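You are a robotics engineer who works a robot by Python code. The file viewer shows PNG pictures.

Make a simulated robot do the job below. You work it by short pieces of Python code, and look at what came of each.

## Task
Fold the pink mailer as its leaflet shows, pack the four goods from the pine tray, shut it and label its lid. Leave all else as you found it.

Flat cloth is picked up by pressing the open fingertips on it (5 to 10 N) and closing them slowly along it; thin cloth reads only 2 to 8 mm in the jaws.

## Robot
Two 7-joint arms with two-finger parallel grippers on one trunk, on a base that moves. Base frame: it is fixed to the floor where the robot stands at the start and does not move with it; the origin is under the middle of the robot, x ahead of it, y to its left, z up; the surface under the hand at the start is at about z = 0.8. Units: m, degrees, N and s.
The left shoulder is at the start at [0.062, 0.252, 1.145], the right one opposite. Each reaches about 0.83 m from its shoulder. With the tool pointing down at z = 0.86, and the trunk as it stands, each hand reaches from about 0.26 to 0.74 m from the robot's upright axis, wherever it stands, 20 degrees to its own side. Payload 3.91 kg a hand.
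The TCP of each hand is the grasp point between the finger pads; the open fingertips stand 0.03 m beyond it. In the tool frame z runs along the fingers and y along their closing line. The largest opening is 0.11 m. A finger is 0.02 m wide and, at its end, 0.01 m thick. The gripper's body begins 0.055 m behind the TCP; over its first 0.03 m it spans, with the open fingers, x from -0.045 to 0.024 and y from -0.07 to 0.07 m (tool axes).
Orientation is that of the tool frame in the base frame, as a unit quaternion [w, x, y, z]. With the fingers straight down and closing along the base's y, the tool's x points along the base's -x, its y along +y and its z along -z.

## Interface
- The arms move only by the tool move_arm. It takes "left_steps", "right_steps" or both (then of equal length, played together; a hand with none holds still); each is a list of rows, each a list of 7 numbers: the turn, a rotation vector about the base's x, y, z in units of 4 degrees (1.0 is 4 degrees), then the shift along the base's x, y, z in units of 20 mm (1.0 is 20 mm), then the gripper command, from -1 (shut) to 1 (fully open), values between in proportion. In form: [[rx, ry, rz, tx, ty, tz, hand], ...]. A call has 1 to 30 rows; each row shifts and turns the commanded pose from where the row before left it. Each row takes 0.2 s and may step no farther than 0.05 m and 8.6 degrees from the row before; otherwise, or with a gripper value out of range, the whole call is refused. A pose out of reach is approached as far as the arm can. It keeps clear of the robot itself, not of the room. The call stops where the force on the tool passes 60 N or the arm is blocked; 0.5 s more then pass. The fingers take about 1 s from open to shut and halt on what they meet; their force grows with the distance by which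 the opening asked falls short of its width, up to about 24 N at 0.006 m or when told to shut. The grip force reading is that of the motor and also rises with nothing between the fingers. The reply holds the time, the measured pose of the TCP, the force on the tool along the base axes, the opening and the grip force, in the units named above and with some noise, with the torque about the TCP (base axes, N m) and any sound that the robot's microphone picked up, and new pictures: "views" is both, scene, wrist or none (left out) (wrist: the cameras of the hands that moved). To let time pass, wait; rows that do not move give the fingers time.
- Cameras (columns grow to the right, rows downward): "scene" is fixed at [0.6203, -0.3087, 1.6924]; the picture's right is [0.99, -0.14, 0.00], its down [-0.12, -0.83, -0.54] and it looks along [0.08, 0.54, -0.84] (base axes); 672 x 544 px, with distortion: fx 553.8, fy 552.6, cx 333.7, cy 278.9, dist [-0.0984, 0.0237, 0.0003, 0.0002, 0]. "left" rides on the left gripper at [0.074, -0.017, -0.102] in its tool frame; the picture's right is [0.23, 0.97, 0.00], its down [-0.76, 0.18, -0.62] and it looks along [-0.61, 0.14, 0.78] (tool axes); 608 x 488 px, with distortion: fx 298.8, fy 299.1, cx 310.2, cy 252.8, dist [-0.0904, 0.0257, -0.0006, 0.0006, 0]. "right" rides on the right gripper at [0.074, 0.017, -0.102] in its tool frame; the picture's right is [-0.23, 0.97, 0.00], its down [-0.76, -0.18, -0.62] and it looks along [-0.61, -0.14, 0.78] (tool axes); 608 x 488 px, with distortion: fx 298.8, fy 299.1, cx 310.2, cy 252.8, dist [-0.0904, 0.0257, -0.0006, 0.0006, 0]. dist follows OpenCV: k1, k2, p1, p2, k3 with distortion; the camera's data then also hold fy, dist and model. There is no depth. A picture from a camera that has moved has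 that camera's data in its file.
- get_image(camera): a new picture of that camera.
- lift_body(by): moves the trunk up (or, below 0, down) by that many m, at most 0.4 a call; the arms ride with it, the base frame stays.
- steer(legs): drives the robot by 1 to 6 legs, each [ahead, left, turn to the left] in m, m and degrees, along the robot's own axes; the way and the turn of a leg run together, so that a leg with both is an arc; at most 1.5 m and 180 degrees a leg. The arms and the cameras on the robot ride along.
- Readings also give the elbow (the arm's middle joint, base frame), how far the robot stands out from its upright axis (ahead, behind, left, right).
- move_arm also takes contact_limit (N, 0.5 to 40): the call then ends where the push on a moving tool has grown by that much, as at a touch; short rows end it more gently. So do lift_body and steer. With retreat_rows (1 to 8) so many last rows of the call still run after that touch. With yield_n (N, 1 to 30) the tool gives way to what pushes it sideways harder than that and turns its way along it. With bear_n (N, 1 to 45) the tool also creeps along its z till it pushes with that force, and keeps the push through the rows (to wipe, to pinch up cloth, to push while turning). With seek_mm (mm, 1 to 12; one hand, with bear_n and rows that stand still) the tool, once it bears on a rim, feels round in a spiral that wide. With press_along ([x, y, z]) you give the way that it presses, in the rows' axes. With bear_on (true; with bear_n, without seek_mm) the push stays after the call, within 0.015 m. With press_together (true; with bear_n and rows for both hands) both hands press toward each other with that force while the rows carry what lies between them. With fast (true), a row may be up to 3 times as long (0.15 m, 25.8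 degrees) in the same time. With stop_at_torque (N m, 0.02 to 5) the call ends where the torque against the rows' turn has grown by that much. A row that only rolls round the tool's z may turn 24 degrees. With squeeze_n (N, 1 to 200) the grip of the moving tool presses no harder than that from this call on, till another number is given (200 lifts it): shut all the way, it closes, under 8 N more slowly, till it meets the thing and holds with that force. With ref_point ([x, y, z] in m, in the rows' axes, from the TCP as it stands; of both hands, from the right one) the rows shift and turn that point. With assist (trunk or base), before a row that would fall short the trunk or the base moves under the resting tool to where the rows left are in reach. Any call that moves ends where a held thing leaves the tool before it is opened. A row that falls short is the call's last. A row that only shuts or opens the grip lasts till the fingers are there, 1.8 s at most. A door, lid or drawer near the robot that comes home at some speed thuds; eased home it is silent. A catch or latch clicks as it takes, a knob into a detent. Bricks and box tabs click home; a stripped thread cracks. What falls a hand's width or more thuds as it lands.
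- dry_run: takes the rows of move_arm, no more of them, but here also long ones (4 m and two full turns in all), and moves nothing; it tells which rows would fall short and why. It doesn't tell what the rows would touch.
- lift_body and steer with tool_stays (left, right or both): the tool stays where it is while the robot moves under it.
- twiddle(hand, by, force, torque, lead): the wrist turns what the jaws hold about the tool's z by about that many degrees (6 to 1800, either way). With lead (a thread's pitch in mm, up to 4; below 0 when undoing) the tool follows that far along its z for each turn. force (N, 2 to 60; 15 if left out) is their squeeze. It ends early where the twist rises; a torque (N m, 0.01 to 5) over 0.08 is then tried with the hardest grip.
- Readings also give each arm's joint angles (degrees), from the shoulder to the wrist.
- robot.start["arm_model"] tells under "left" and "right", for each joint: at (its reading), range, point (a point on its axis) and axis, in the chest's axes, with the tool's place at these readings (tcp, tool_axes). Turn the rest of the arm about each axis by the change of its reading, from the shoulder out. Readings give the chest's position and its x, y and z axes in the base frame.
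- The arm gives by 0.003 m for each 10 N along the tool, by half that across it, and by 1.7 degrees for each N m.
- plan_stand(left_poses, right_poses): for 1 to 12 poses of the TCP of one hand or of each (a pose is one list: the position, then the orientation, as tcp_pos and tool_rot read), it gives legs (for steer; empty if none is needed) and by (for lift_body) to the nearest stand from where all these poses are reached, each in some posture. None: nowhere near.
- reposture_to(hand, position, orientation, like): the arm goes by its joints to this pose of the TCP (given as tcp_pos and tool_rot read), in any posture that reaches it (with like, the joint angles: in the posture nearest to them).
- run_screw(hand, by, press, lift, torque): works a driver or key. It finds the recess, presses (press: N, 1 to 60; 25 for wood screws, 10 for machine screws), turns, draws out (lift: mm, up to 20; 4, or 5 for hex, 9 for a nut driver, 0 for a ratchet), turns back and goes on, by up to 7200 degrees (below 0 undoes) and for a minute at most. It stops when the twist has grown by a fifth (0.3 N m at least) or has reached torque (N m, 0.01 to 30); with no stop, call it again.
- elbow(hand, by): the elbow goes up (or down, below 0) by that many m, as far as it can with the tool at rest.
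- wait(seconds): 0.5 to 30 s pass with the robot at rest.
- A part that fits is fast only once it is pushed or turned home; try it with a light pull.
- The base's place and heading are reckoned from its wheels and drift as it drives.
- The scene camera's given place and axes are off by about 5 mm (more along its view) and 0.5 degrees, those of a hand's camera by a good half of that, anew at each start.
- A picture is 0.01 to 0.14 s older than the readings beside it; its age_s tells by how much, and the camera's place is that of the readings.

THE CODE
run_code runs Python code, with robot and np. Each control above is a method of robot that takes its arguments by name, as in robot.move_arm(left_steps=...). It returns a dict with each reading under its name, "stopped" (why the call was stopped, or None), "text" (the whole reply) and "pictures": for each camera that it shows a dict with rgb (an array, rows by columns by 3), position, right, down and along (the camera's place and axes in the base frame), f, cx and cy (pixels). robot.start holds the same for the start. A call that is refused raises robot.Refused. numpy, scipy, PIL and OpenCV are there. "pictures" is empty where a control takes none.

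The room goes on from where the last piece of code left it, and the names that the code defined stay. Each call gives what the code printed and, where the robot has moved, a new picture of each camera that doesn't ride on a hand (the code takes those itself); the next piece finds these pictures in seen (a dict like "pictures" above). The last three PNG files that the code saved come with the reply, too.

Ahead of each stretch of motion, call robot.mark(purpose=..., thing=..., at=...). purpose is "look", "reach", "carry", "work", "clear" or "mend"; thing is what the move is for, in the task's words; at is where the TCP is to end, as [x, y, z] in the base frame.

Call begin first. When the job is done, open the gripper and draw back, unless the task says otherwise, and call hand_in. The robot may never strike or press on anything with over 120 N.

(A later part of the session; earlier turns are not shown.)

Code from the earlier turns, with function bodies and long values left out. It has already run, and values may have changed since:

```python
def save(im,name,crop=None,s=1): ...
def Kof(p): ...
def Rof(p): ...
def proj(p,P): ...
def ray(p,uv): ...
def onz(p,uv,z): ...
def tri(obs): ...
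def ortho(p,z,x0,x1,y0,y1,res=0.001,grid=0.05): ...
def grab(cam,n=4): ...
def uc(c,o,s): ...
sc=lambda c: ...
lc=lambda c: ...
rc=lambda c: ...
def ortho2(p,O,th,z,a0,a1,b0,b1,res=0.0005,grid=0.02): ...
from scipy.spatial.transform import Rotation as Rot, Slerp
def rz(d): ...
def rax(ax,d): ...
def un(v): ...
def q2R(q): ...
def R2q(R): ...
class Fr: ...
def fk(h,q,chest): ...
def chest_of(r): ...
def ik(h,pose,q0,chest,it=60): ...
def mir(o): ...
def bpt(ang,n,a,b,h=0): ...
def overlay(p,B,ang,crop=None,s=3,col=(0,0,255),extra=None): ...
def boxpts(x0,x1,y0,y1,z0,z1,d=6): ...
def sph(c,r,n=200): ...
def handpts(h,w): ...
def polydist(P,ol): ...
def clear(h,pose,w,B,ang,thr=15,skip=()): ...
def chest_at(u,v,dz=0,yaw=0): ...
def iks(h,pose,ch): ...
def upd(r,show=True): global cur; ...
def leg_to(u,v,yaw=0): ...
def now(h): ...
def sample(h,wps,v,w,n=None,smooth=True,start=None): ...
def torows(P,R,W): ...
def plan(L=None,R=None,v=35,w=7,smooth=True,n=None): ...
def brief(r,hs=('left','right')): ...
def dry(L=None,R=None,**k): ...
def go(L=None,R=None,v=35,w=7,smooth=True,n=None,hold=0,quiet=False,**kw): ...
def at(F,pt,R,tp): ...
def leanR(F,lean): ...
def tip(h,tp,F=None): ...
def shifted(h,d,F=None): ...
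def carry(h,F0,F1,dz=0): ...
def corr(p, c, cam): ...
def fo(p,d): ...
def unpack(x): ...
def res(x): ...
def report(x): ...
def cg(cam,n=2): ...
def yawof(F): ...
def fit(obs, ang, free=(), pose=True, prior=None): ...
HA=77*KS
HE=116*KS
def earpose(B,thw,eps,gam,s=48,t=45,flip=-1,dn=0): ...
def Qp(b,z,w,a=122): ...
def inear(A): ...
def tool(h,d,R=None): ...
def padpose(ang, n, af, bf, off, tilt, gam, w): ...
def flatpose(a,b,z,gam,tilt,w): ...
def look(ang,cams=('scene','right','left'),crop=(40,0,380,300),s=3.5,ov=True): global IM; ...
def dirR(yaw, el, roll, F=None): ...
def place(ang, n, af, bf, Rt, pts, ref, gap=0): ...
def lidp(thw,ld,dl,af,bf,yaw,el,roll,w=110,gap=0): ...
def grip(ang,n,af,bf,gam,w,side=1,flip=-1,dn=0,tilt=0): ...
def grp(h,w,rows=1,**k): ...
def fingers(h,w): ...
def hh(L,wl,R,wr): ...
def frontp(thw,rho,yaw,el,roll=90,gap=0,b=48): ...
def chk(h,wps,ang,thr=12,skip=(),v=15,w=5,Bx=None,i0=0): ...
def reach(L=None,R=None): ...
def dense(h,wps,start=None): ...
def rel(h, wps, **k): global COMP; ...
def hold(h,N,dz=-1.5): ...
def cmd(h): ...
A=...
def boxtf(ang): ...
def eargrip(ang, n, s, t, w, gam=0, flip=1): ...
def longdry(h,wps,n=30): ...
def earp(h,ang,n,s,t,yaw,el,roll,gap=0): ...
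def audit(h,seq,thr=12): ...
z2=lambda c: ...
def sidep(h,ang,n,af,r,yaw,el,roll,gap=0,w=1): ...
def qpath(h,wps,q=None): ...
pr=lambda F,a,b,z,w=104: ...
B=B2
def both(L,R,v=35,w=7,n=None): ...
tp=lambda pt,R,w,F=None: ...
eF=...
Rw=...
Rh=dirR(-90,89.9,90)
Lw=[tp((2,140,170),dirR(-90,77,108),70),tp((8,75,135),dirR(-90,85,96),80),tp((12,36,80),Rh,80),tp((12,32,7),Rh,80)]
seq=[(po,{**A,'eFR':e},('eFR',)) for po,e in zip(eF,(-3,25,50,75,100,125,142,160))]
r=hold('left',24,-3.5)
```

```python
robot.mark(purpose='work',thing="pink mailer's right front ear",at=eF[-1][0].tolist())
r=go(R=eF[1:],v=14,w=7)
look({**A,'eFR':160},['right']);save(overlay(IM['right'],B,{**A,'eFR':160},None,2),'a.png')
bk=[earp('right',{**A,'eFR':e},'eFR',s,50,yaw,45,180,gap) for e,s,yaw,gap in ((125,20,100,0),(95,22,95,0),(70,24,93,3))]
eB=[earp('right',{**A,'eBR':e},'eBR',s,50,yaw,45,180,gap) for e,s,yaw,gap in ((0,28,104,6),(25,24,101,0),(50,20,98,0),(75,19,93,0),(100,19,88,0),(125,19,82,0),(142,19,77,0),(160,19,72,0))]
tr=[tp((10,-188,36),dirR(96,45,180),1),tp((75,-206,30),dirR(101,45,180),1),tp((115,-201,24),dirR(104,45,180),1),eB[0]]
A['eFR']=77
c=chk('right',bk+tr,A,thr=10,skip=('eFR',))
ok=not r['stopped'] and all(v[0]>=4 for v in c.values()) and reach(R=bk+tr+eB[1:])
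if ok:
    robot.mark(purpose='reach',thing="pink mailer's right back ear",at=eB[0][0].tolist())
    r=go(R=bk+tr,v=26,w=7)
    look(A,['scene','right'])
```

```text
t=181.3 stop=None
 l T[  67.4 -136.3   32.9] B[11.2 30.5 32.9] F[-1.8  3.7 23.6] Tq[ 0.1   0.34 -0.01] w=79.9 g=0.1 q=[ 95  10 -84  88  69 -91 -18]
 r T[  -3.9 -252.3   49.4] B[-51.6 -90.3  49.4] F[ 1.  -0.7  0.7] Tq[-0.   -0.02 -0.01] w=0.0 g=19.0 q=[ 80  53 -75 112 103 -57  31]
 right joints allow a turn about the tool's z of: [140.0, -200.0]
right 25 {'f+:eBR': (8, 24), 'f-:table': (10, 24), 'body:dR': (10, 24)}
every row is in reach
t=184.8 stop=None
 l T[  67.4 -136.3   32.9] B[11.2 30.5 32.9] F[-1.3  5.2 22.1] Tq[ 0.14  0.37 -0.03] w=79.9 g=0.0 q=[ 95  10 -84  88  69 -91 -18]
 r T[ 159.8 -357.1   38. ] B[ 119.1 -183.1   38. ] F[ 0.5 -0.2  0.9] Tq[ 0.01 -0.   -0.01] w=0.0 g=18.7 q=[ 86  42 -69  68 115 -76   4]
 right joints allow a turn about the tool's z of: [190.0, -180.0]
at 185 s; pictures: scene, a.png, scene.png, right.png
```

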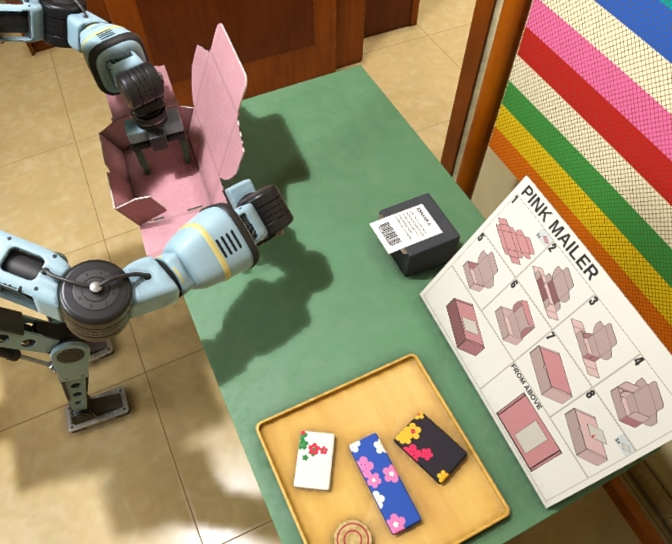

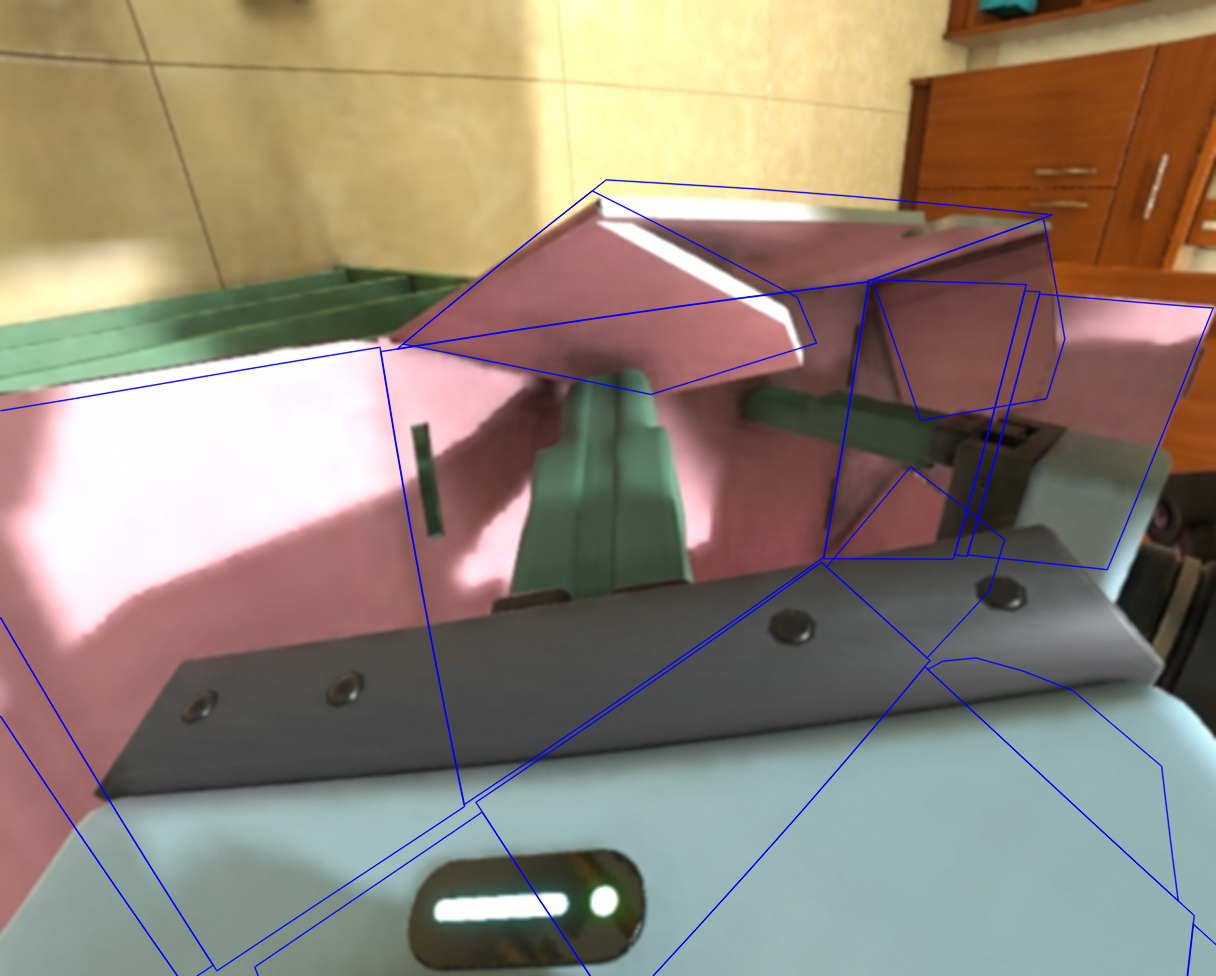

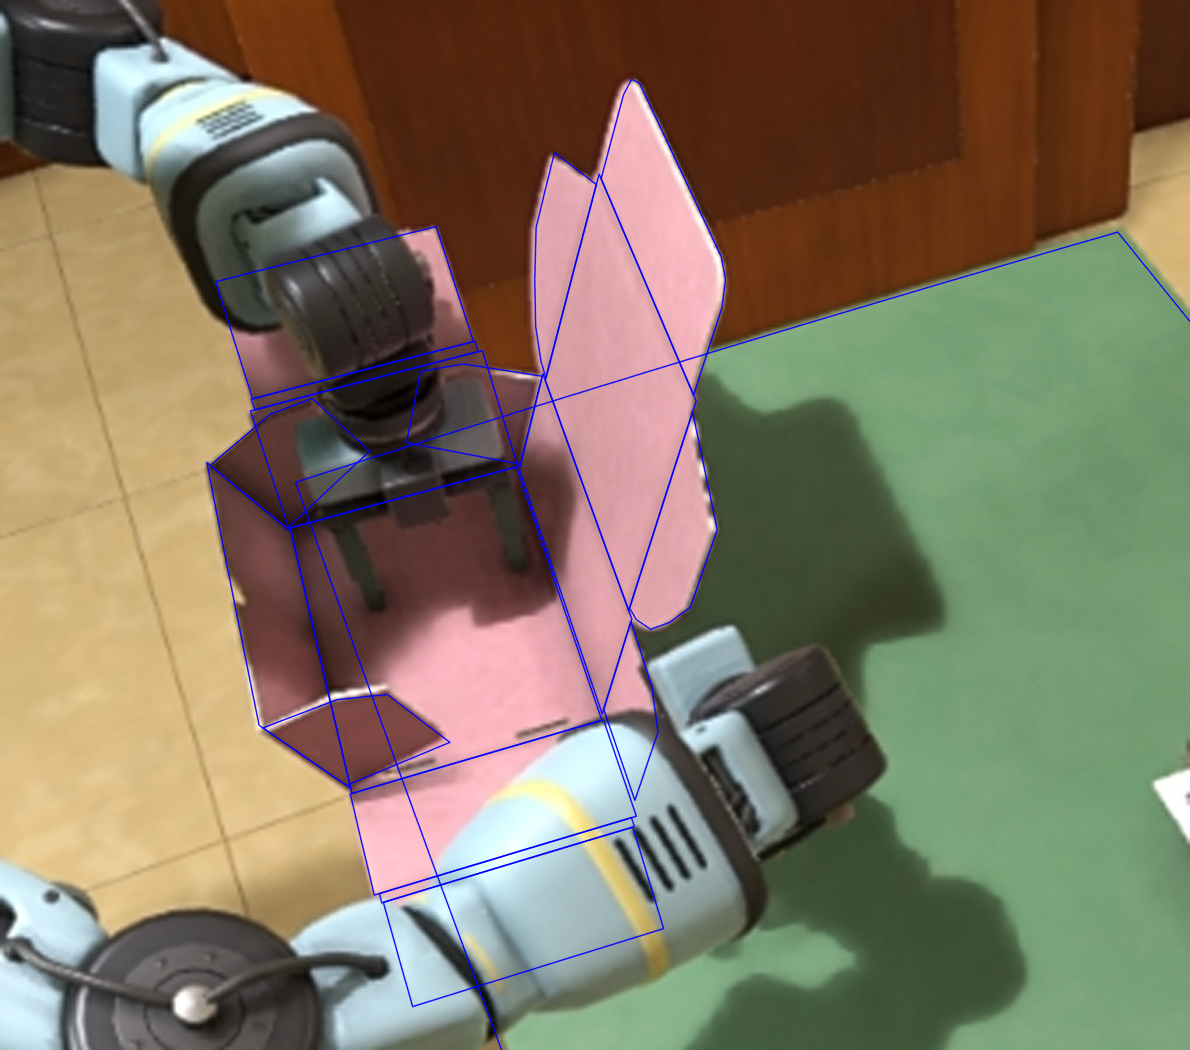

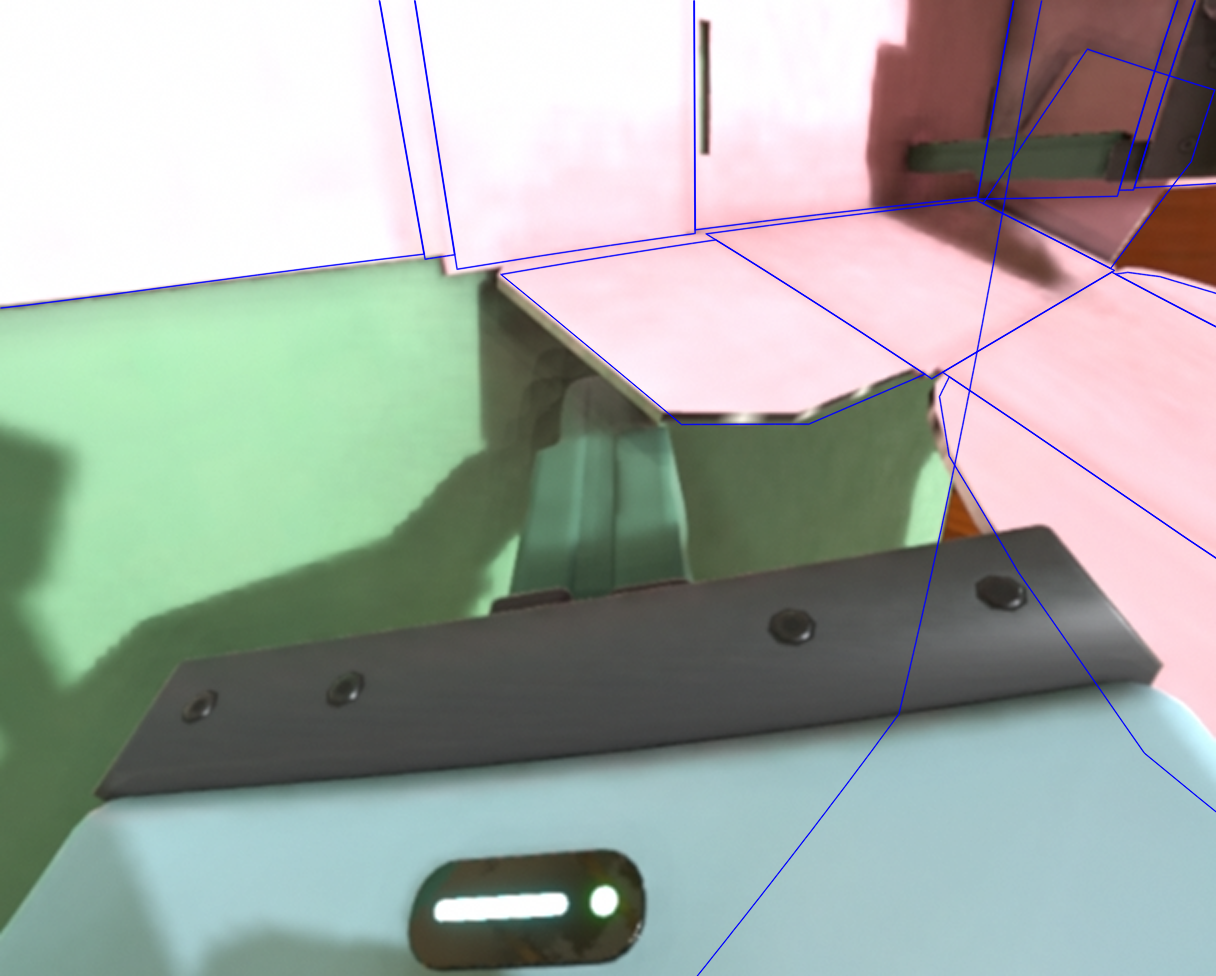

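```python
A['eFR']=80
robot.mark(purpose='work',thing="pink mailer's right back ear",at=eB[-1][0].tolist())
r=go(R=eB[1:],v=15,w=7)
look({**A,'eBR':160},['right'])
A['eBR']=79
bk=[earp('right',{**A,'eBR':e},'eBR',s,50,yaw,45,180,gap) for e,s,yaw,gap in ((125,20,80,0),(95,22,84,0),(70,24,84,3))]
upR=[sidep('right',{**A,'oR':t},'iR',af,r_,yaw,el,180,gap) for t,af,r_,yaw,el,gap in ((0,-59,143,64,-3,5),(20,-55,141,66,0,0),(45,-30,139,74,9,0),(70,-8,137,82,17,0),(95,0,135,86,25,0))]
preR=[sidep('right',{**A,'oR':t,'tR':d},'iR',0,r_,88,el,180) for t,d,r_,el in ((95,15,138,32),(96,30,139,39),(97,44,140,46))]
tr=[tp((10,-205,52),dirR(78,34,180),1),tp((-50,-275,48),dirR(68,12,180),1),tp((-74,-298,10),dirR(64,0,180),1),tp((-72,-292,-15),dirR(64,-3,180),1),upR[0]]
c=chk('right',bk+tr,A,thr=12,skip=('eBR',))
qpath('right',tr+upR[1:]+preR)
print(longdry('right',bk+tr+upR[1:]+preR))
for po,an in zip(upR+preR,[{**A,'oR':t,'tR':d,'eFR':max(80,t),'eBR':max(80,t)} for t,d in ((0,0),(20,0),(45,0),(70,0),(95,0),(95,15),(96,30),(97,44))]):
    print({k:v for k,v in clear('right',po,1,B,an,14).items() if not(k[0]=='f' and k.endswith('iR'))},hh(now('left'),80,po,1),{k:v for k,v in clear('left',now('left'),80,B,an,25).items() if k.endswith('R')})
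```

```text
t=187.9 stop=None
 l T[  67.4 -136.4   32.9] B[11.2 30.4 32.9] F[-3.   4.2 24.6] Tq[ 0.14  0.36 -0.01] w=79.9 g=0.1 q=[ 94  10 -84  88  69 -91 -18]
 r T[ 100.4 -261.4   52.9] B[ 53.1 -91.9  52.9] F[ 1.1 -1.   1. ] Tq[-0.02  0.01 -0.01] w=0.0 g=18.8 q=[ 84  52 -77 108  82 -40  70]
 right joints allow a turn about the tool's z of: [100.0, -240.0]
right 30 {'f+:iR': (6, 28)}
[  10. -205.   52.] [ 66  74 -62 110 126 -40  18] 0
[ -50. -275.   48.] [ -5  62   6 108 146 -49 -12] 0
[ -74. -298.   10.] [ -1  35  17  96 134 -71 -12] 0
[ -72. -292.  -15.] [  5  27  20  90 127 -79 -13] 0
[ -59. -261.  -15.] [  7  22  19  92 121 -78 -10] 0
[ -55. -255.   38.] [  6  24  22 103 118 -76   2] 0
[ -30. -224.   91.] [ 14  34  16 111 113 -74  18] 0
[  -8. -173.  127.] [ 29  40   2 113 108 -74  30] 0
[   0. -112.  136.] [ 43  41 -13 116  99 -72  41] 0
[  0. -94. 137.] [ 51  43 -21 116  95 -74  47] 0
[ -0. -75. 130.] [ 58  43 -30 118  89 -75  55] 0
[  0. -61. 120.] [ 65  42 -38 118  84 -77  61] 0
every row is in reach
{} 267 {}
{} 246 {}
{} 208 {}
{} 155 {}
{} 93 {}
{} 74 {}
{} 54 {}
{} 40 {}
at 188 s; pictures: scene, right.png
```

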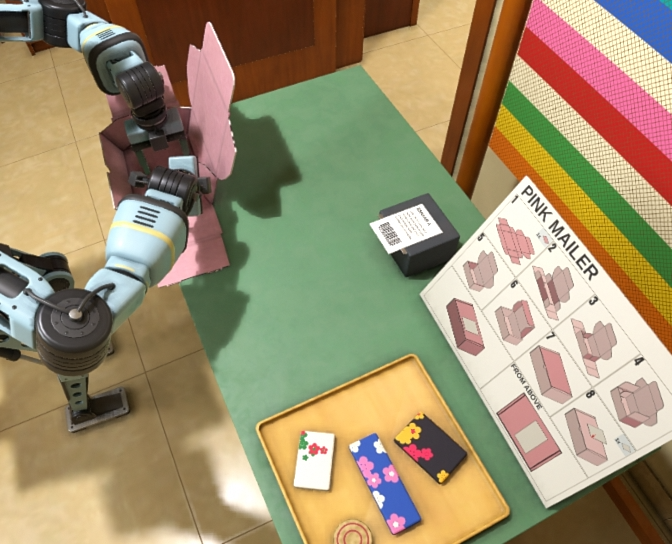

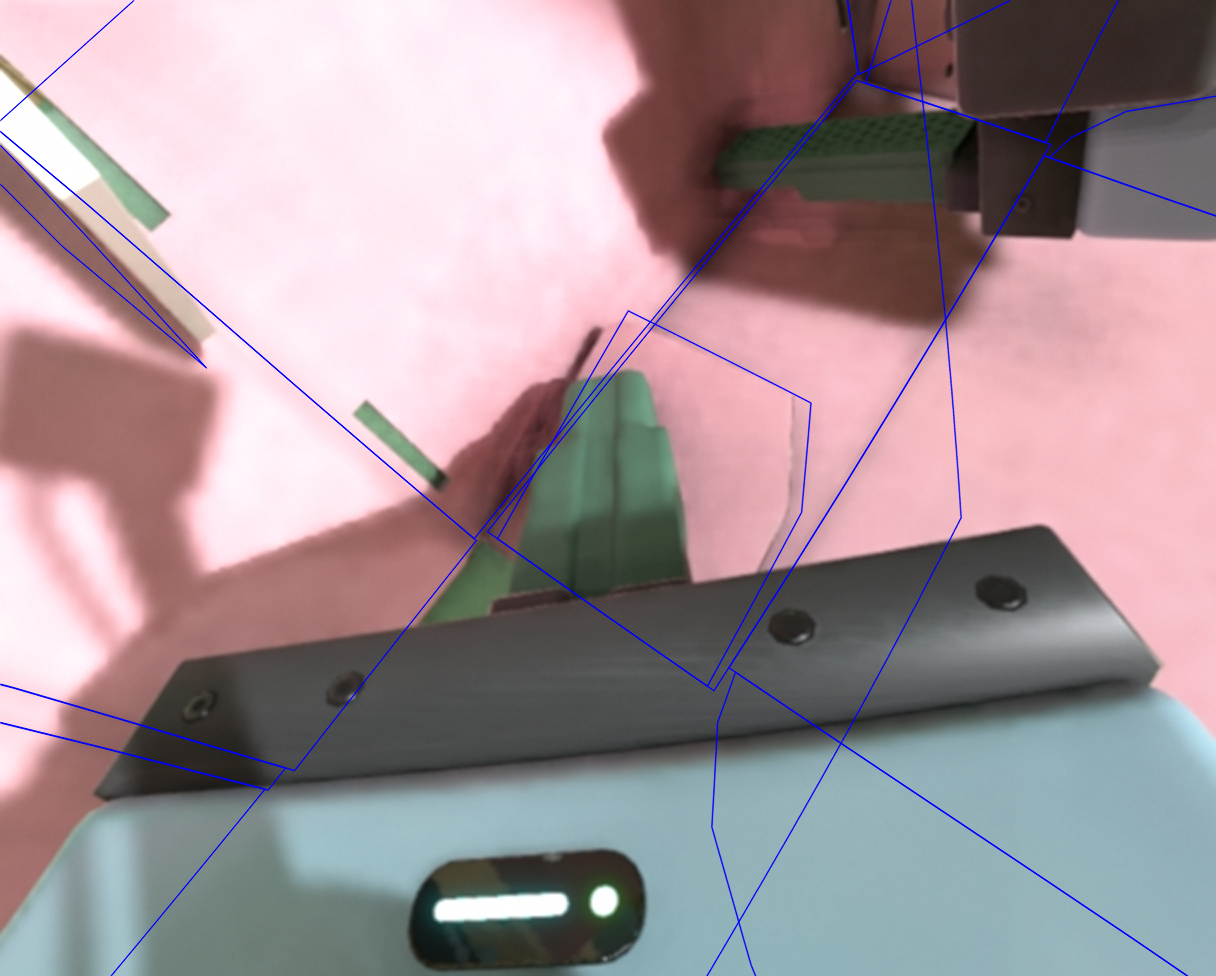

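```python
robot.mark(purpose='reach',thing="pink mailer's right side wall",at=upR[0][0].tolist())
r=go(R=bk+tr,v=26,w=7)
look(A,['scene','right'])
```

```text
t=192.4 stop=None
 l T[  67.5 -136.4   32.9] B[11.3 30.4 32.9] F[-2.3  4.1 25.1] Tq[ 0.13  0.36 -0.03] w=79.9 g=0.0 q=[ 94  10 -84  88  69 -91 -18]
 r T[ -37.4 -447.1  -16.4] B[ -71.1 -286.9  -16.4] F[ 0.5 -0.   0.2] Tq[-0.02  0.01  0.01] w=0.0 g=18.7 q=[  3  39   3  92 143 -64 -23]
 right joints allow a turn about the tool's z of: [210.0, -170.0]
at 192 s; pictures: scene, scene.png, right.png
```

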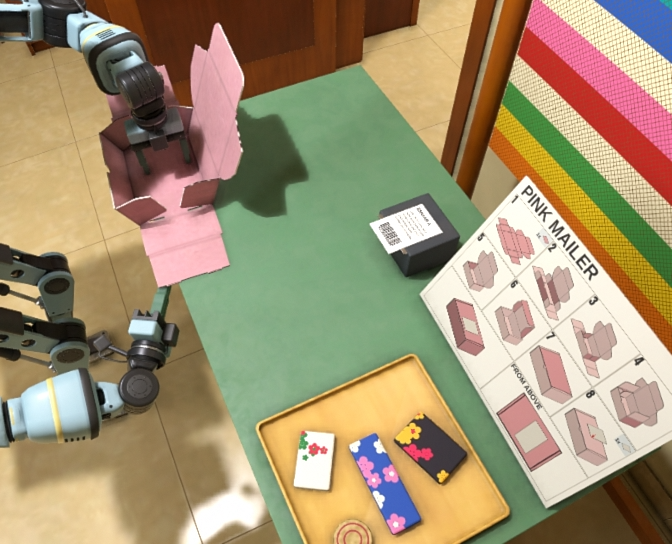

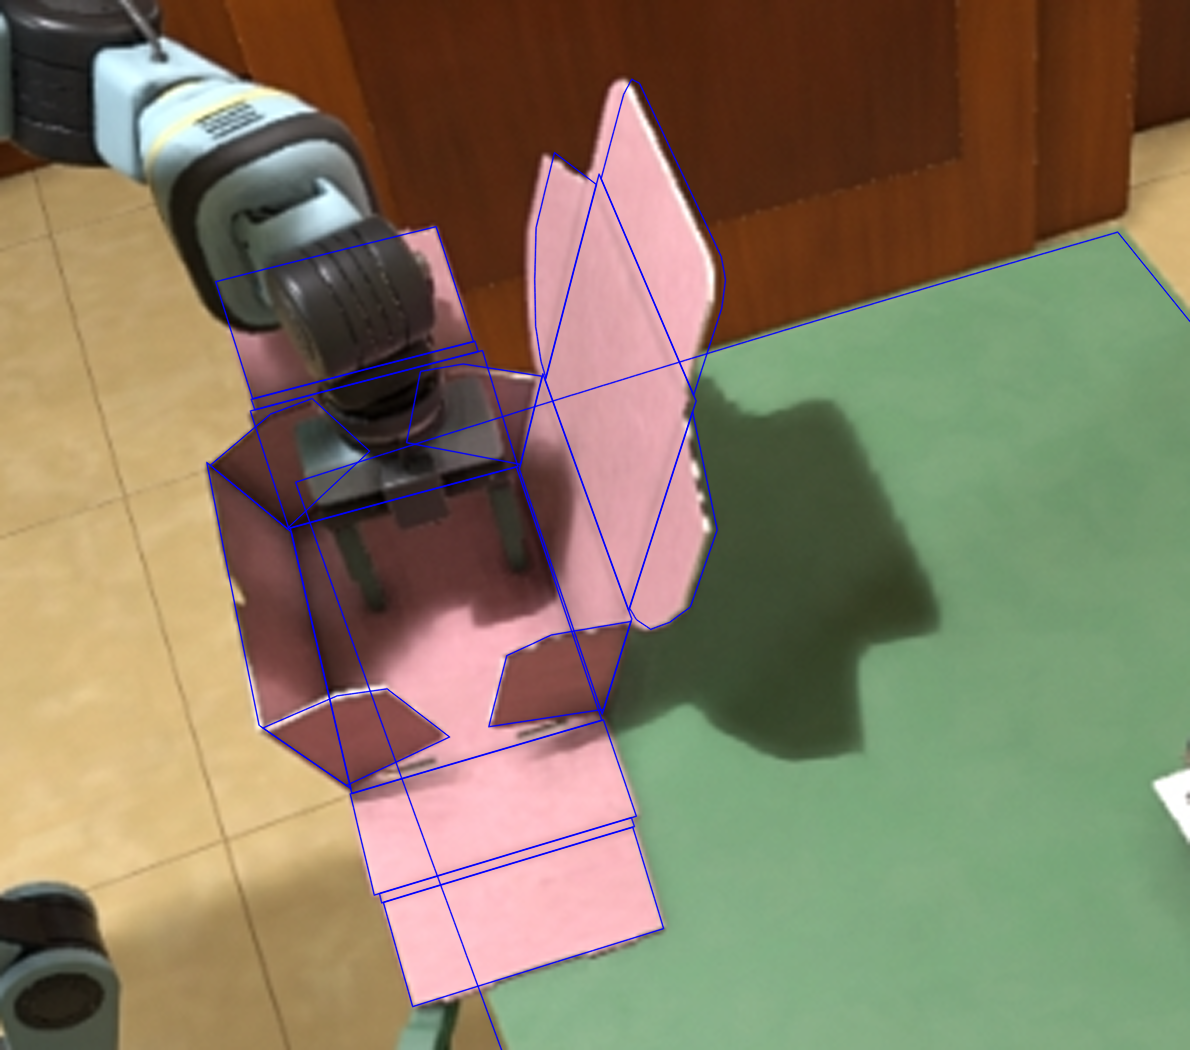

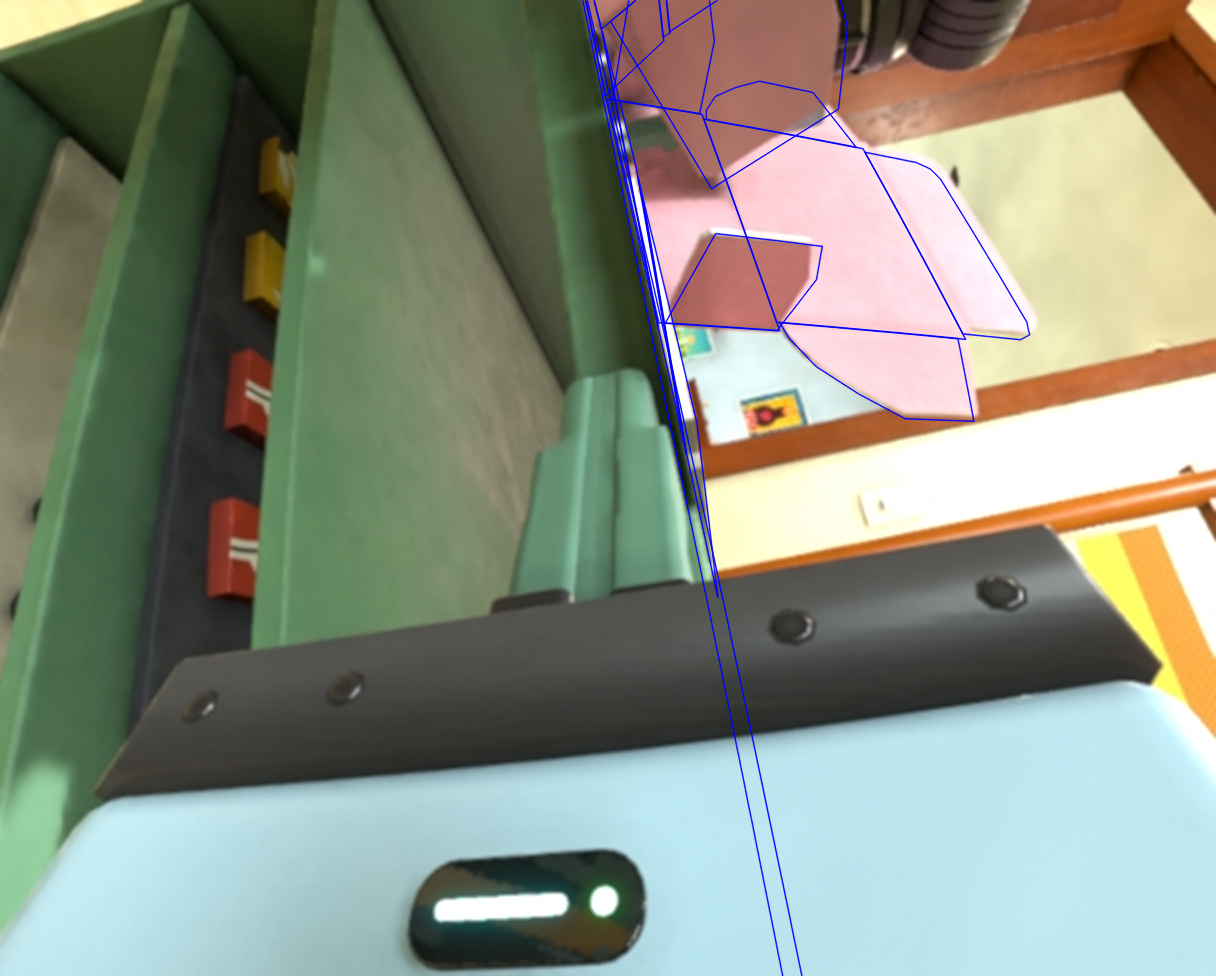

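```python
A.update(B=68.3)
def sidep2(h,ang,n,af,r,yaw,el,roll,w,gap=0):
    sb=1 if n[1]=='L' else -1;Rt=dirR(yaw,el,roll);s=1 if Rt[2,1]>0 else -1
    return (*place(ang,n,af,sb*(117.7+r),Rt,handpts(h,w)['f+' if s>0 else 'f-'],(0,s*(w/2+3),30),gap),w)
def two(side,Po,Pi,F=None):
    # pad edges of the outer and inner fingertip at these box points; camera toward the front
    F=F or B;Po=np.array(Po,float);Pi=np.array(Pi,float);d=Pi-Po;w=np.linalg.norm(d);d/=w
    y=d if side=='R' else -d;x=np.array([-1.,0,0]);z=np.cross(x,y)
    return (*at(F,(Po+Pi)/2,F.rot(z,y),(0,0,30)),w)
def rollp(side,th,d1,d2,r,zo,gap=0,af=0):
    sb=1 if side=='L' else -1;an={**A,'o'+side:th,'t'+side:d1,'i'+side:d2}
    return two(side,bpt(an,'o'+side,af,sb*(117.7+zo),-1.5-gap),bpt(an,'i'+side,af,sb*(117.7+r),-1.5)),an
st=[(20,1,-55,141,66,0,1),(45,3,-30,139,74,9,12),(70,5,-8,138,84,14,46),(90,8,0,138,90,19,76)]
up2=[sidep2('right',{**A,'oR':t,'tR':d},'iR',af,r_,yaw,el,180,w) for t,d,af,r_,yaw,el,w in st]
ans=[{**A,'oR':t,'tR':d} for t,d,*_ in st]
for th,d1,d2,r_,zo,gap in ((92,20,8,139,56,5),(93,38,14,140,56,2)):
    po,an=rollp('R',th,d1,d2,r_,zo,gap);up2.append(po);ans.append(an)
for po,an in zip(up2,ans):
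    print(B.inv(po[0]+po[1][:,2]*.03).round(),(B.R.T@po[1][:,2]).round(2),round(po[2]),{k:v for k,v in clear('right',po,po[2],B,an,12).items()},hh(now('left'),80,po,po[2]),{k:v for k,v in clear('left',now('left'),80,B,an,25).items() if k.endswith('R')})
print(reach(R=up2))
```

```text
[ -55. -253.   38.] [0.41 0.91 0.  ] 1 {'f+:iR': 1, 'f-:iR': 12} 244 {}
[ -30. -222.   87.] [ 0.27  0.95 -0.16] 12 {'f+:iR': 1} 204 {}
[  -9. -172.  106.] [ 0.1   0.96 -0.24] 46 {'f+:iR': 1} 149 {}
[   0. -125.  101.] [ 0.    0.95 -0.33] 76 {'f+:iR': 1} 95 {}
[   0. -104.   96.] [-0.    0.9  -0.43] 84 {'f+:iR': 1, 'f-:eBR': 7, 'f-:eFR': 6, 'f-:oR': 6} 68 {}
[ -0. -91.  87.] [-0.    0.74 -0.67] 80 {'f+:iR': 1, 'f-:eBR': 8, 'f-:eFR': 7, 'f-:oR': 3} 43 {}
every row is in reach
True
at 192 s; pictures: scene
```

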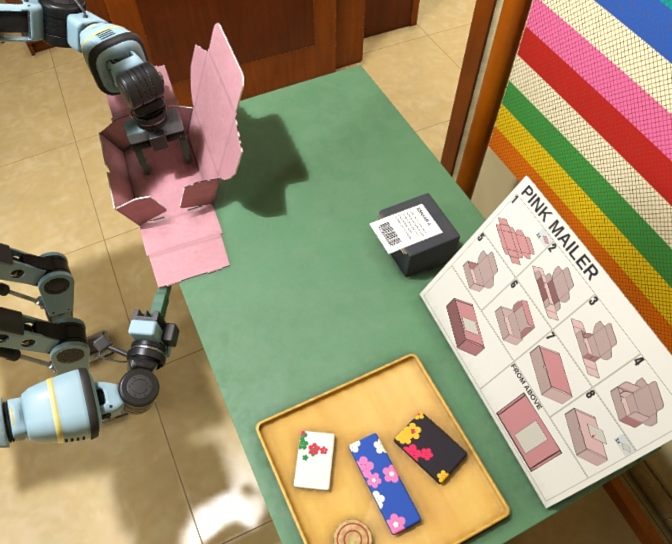

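```python
c=chk('right',up2,A,thr=12,skip=('iR','oR','tR','eFR','eBR'))
if all(v[0]>=7 for v in c.values()):
    robot.mark(purpose='work',thing="pink mailer's right side wall",at=up2[-1][0].tolist())
    r=go(R=up2,v=18,w=6,hold=3)
    A.update(oR=93,tR=38,iR=14,eFR=100,eBR=100)
    look(A)
```

```text
right 25 {}
t=197.3 stop=None
 l T[  67.5 -136.6   32.9] B[11.3 30.3 32.9] F[-1.5  4.6 25.4] Tq[0.17 0.37 0.  ] w=79.9 g=0.1 q=[ 94  10 -84  88  69 -91 -18]
 r T[  45.3 -279.7  107.3] B[  -0.6 -114.1  107.3] F[ 1.7 -0.9  2.9] Tq[ 0.13 -0.03 -0.03] w=81.2 g=0.6 q=[ 63  51 -44 114  94 -65  48]
 right joints allow a turn about the tool's z of: [120.0, -220.0]
at 197 s; pictures: scene, scene.png, right.png, left.png
```

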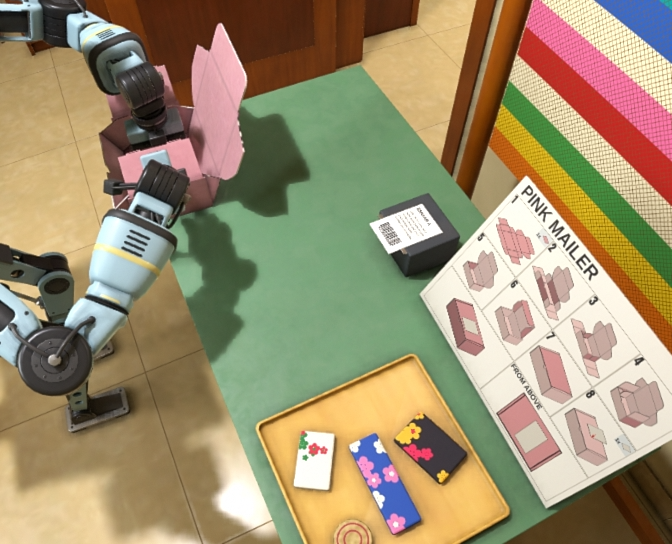

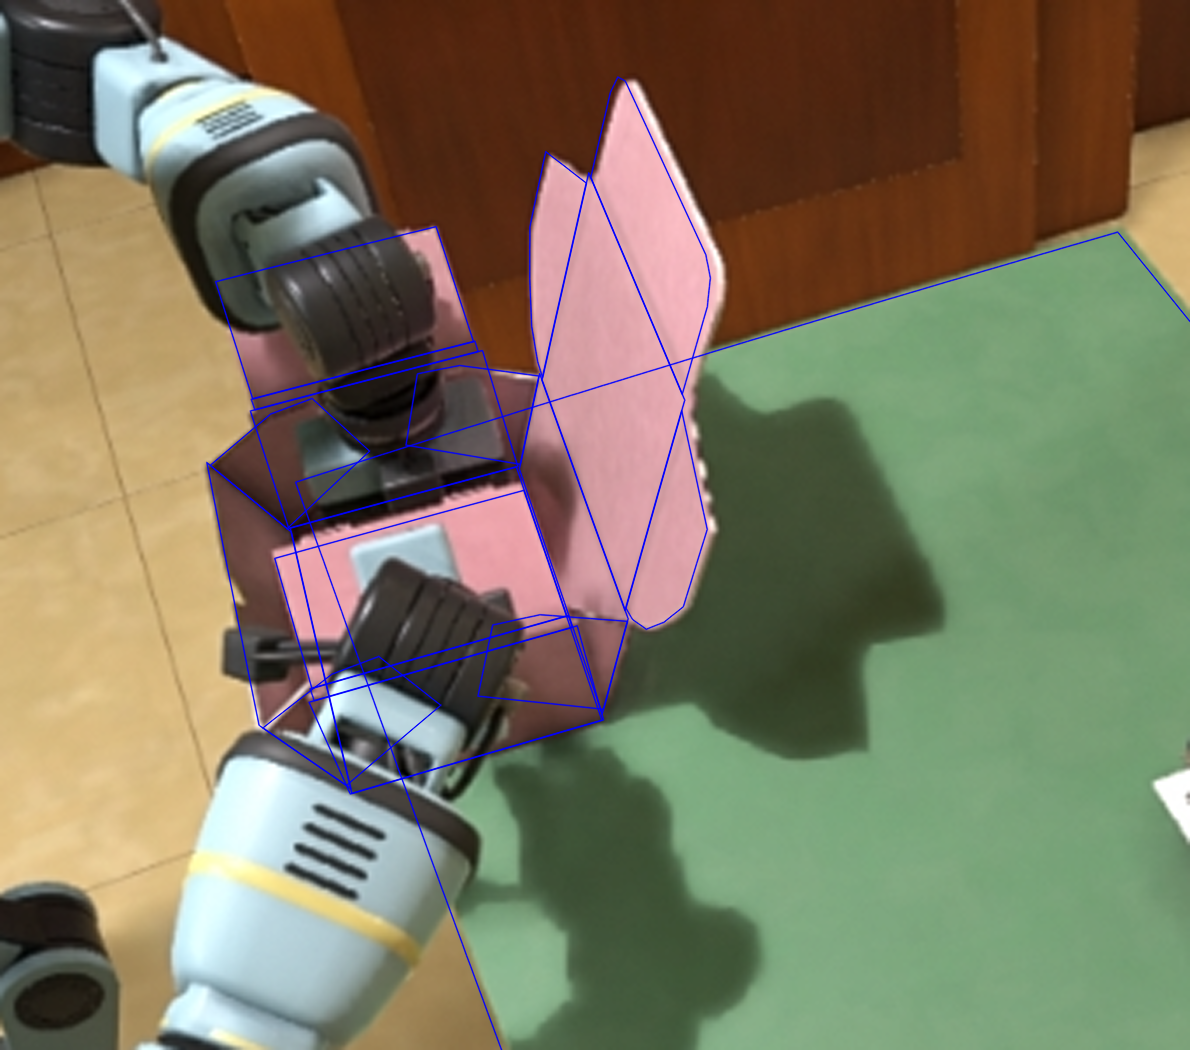

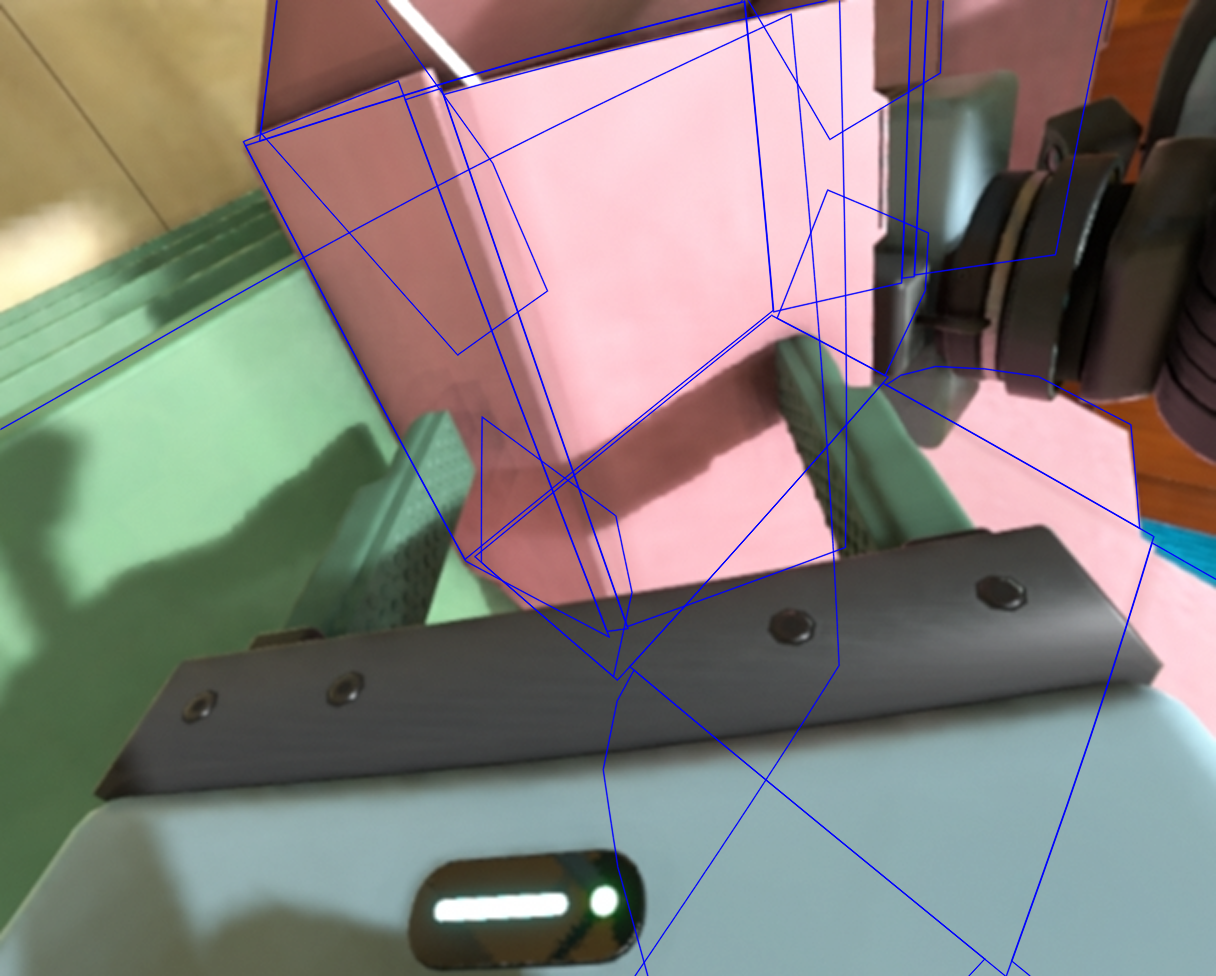

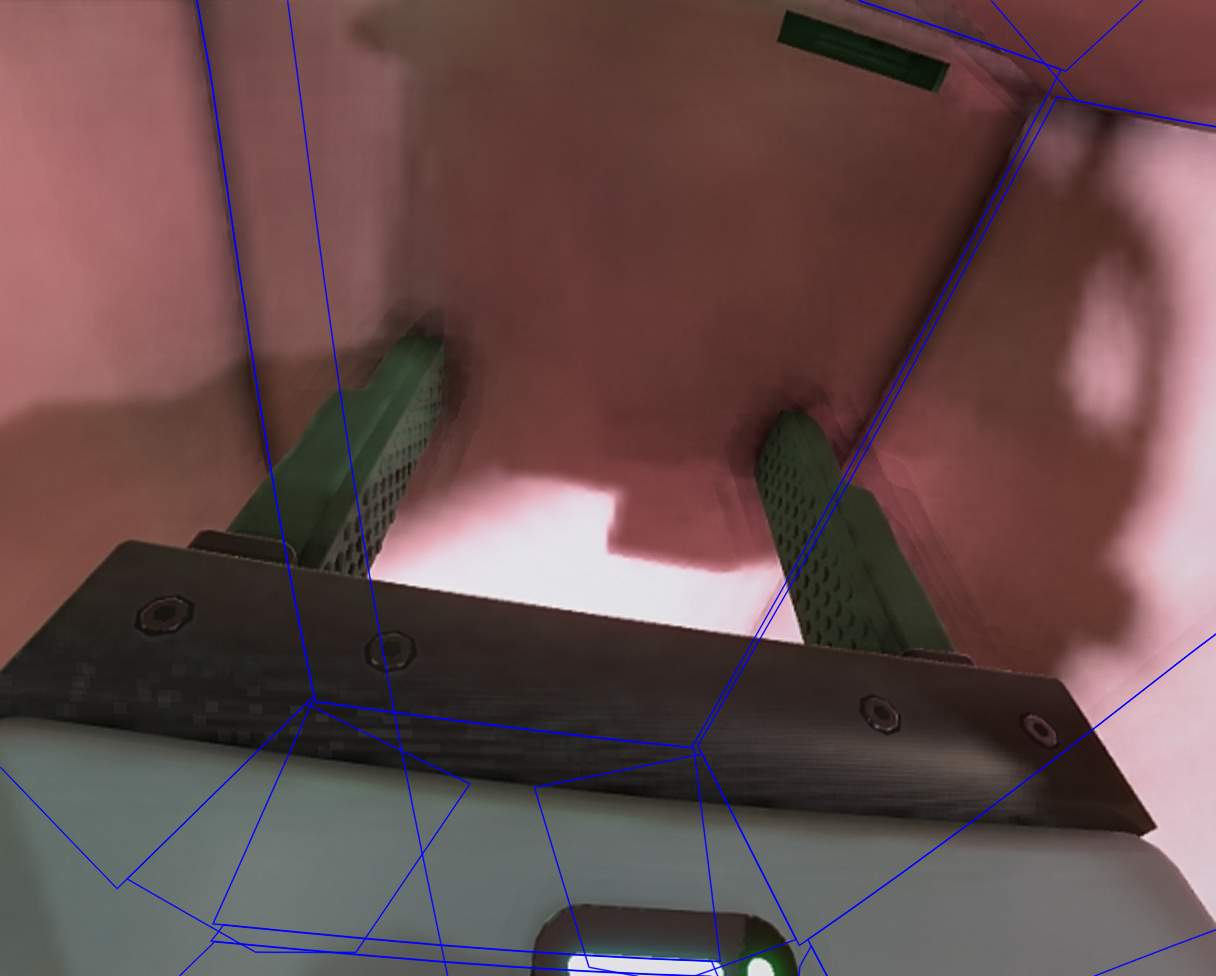

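```python
A.update(B=66.7,oR=96,tR=30,iR=14)
cF=bpt(A,'eFL',-(HA+72),HE+49);cB=bpt(A,'eBL',HA+72,HE+49);print(cF,cB)
Rh=dirR(-90,89.99,90)
Lw=[tp((11,32,20),Rh,82),tp((6,55,90),Rh,100),tp((1,110,108),Rh,110),tp((0,(cF[1]+cB[1])/2,96),Rh,110)]
c=chk('left',Lw,A,thr=12,skip=('base',),i0=1)
if all(v[0]>=7 or 'table' in k for k,v in c.items()) and reach(L=Lw):
    robot.mark(purpose='reach',thing="pink mailer's left ears",at=Lw[-1][0].tolist())
    r=go(L=Lw,v=22,w=6,hold=3)
    look(A)
```

```text
[-60.794 125.65   86.513] [ 61.406 124.151  87.479]
left 15 {'f+:table': (9, 1), 'f-:table': (8, 1), 'f+:eBL': (9, 14), 'f-:eFL': (10, 14)}
every row is in reach
t=200.0 stop=None
 l T[ 61.9 -41.  124.8] B[ -1.1 125.2 124.8] F[ 0.3 -0.6 -0.1] Tq[-0.01  0.02  0.03] w=108.4 g=0.0 q=[ 100   26  -76  104   78 -100  -18]
 r T[  45.9 -280.3  105.7] B[   0.  -114.6  105.7] F[-1.  -1.1  2.5] Tq[0.14 0.03 0.01] w=81.2 g=0.7 q=[ 63  51 -44 114  94 -65  47]
 left joints allow a turn about the tool's z of: [150.0, -190.0]
at 200 s; pictures: scene, scene.png, right.png, left.png
```

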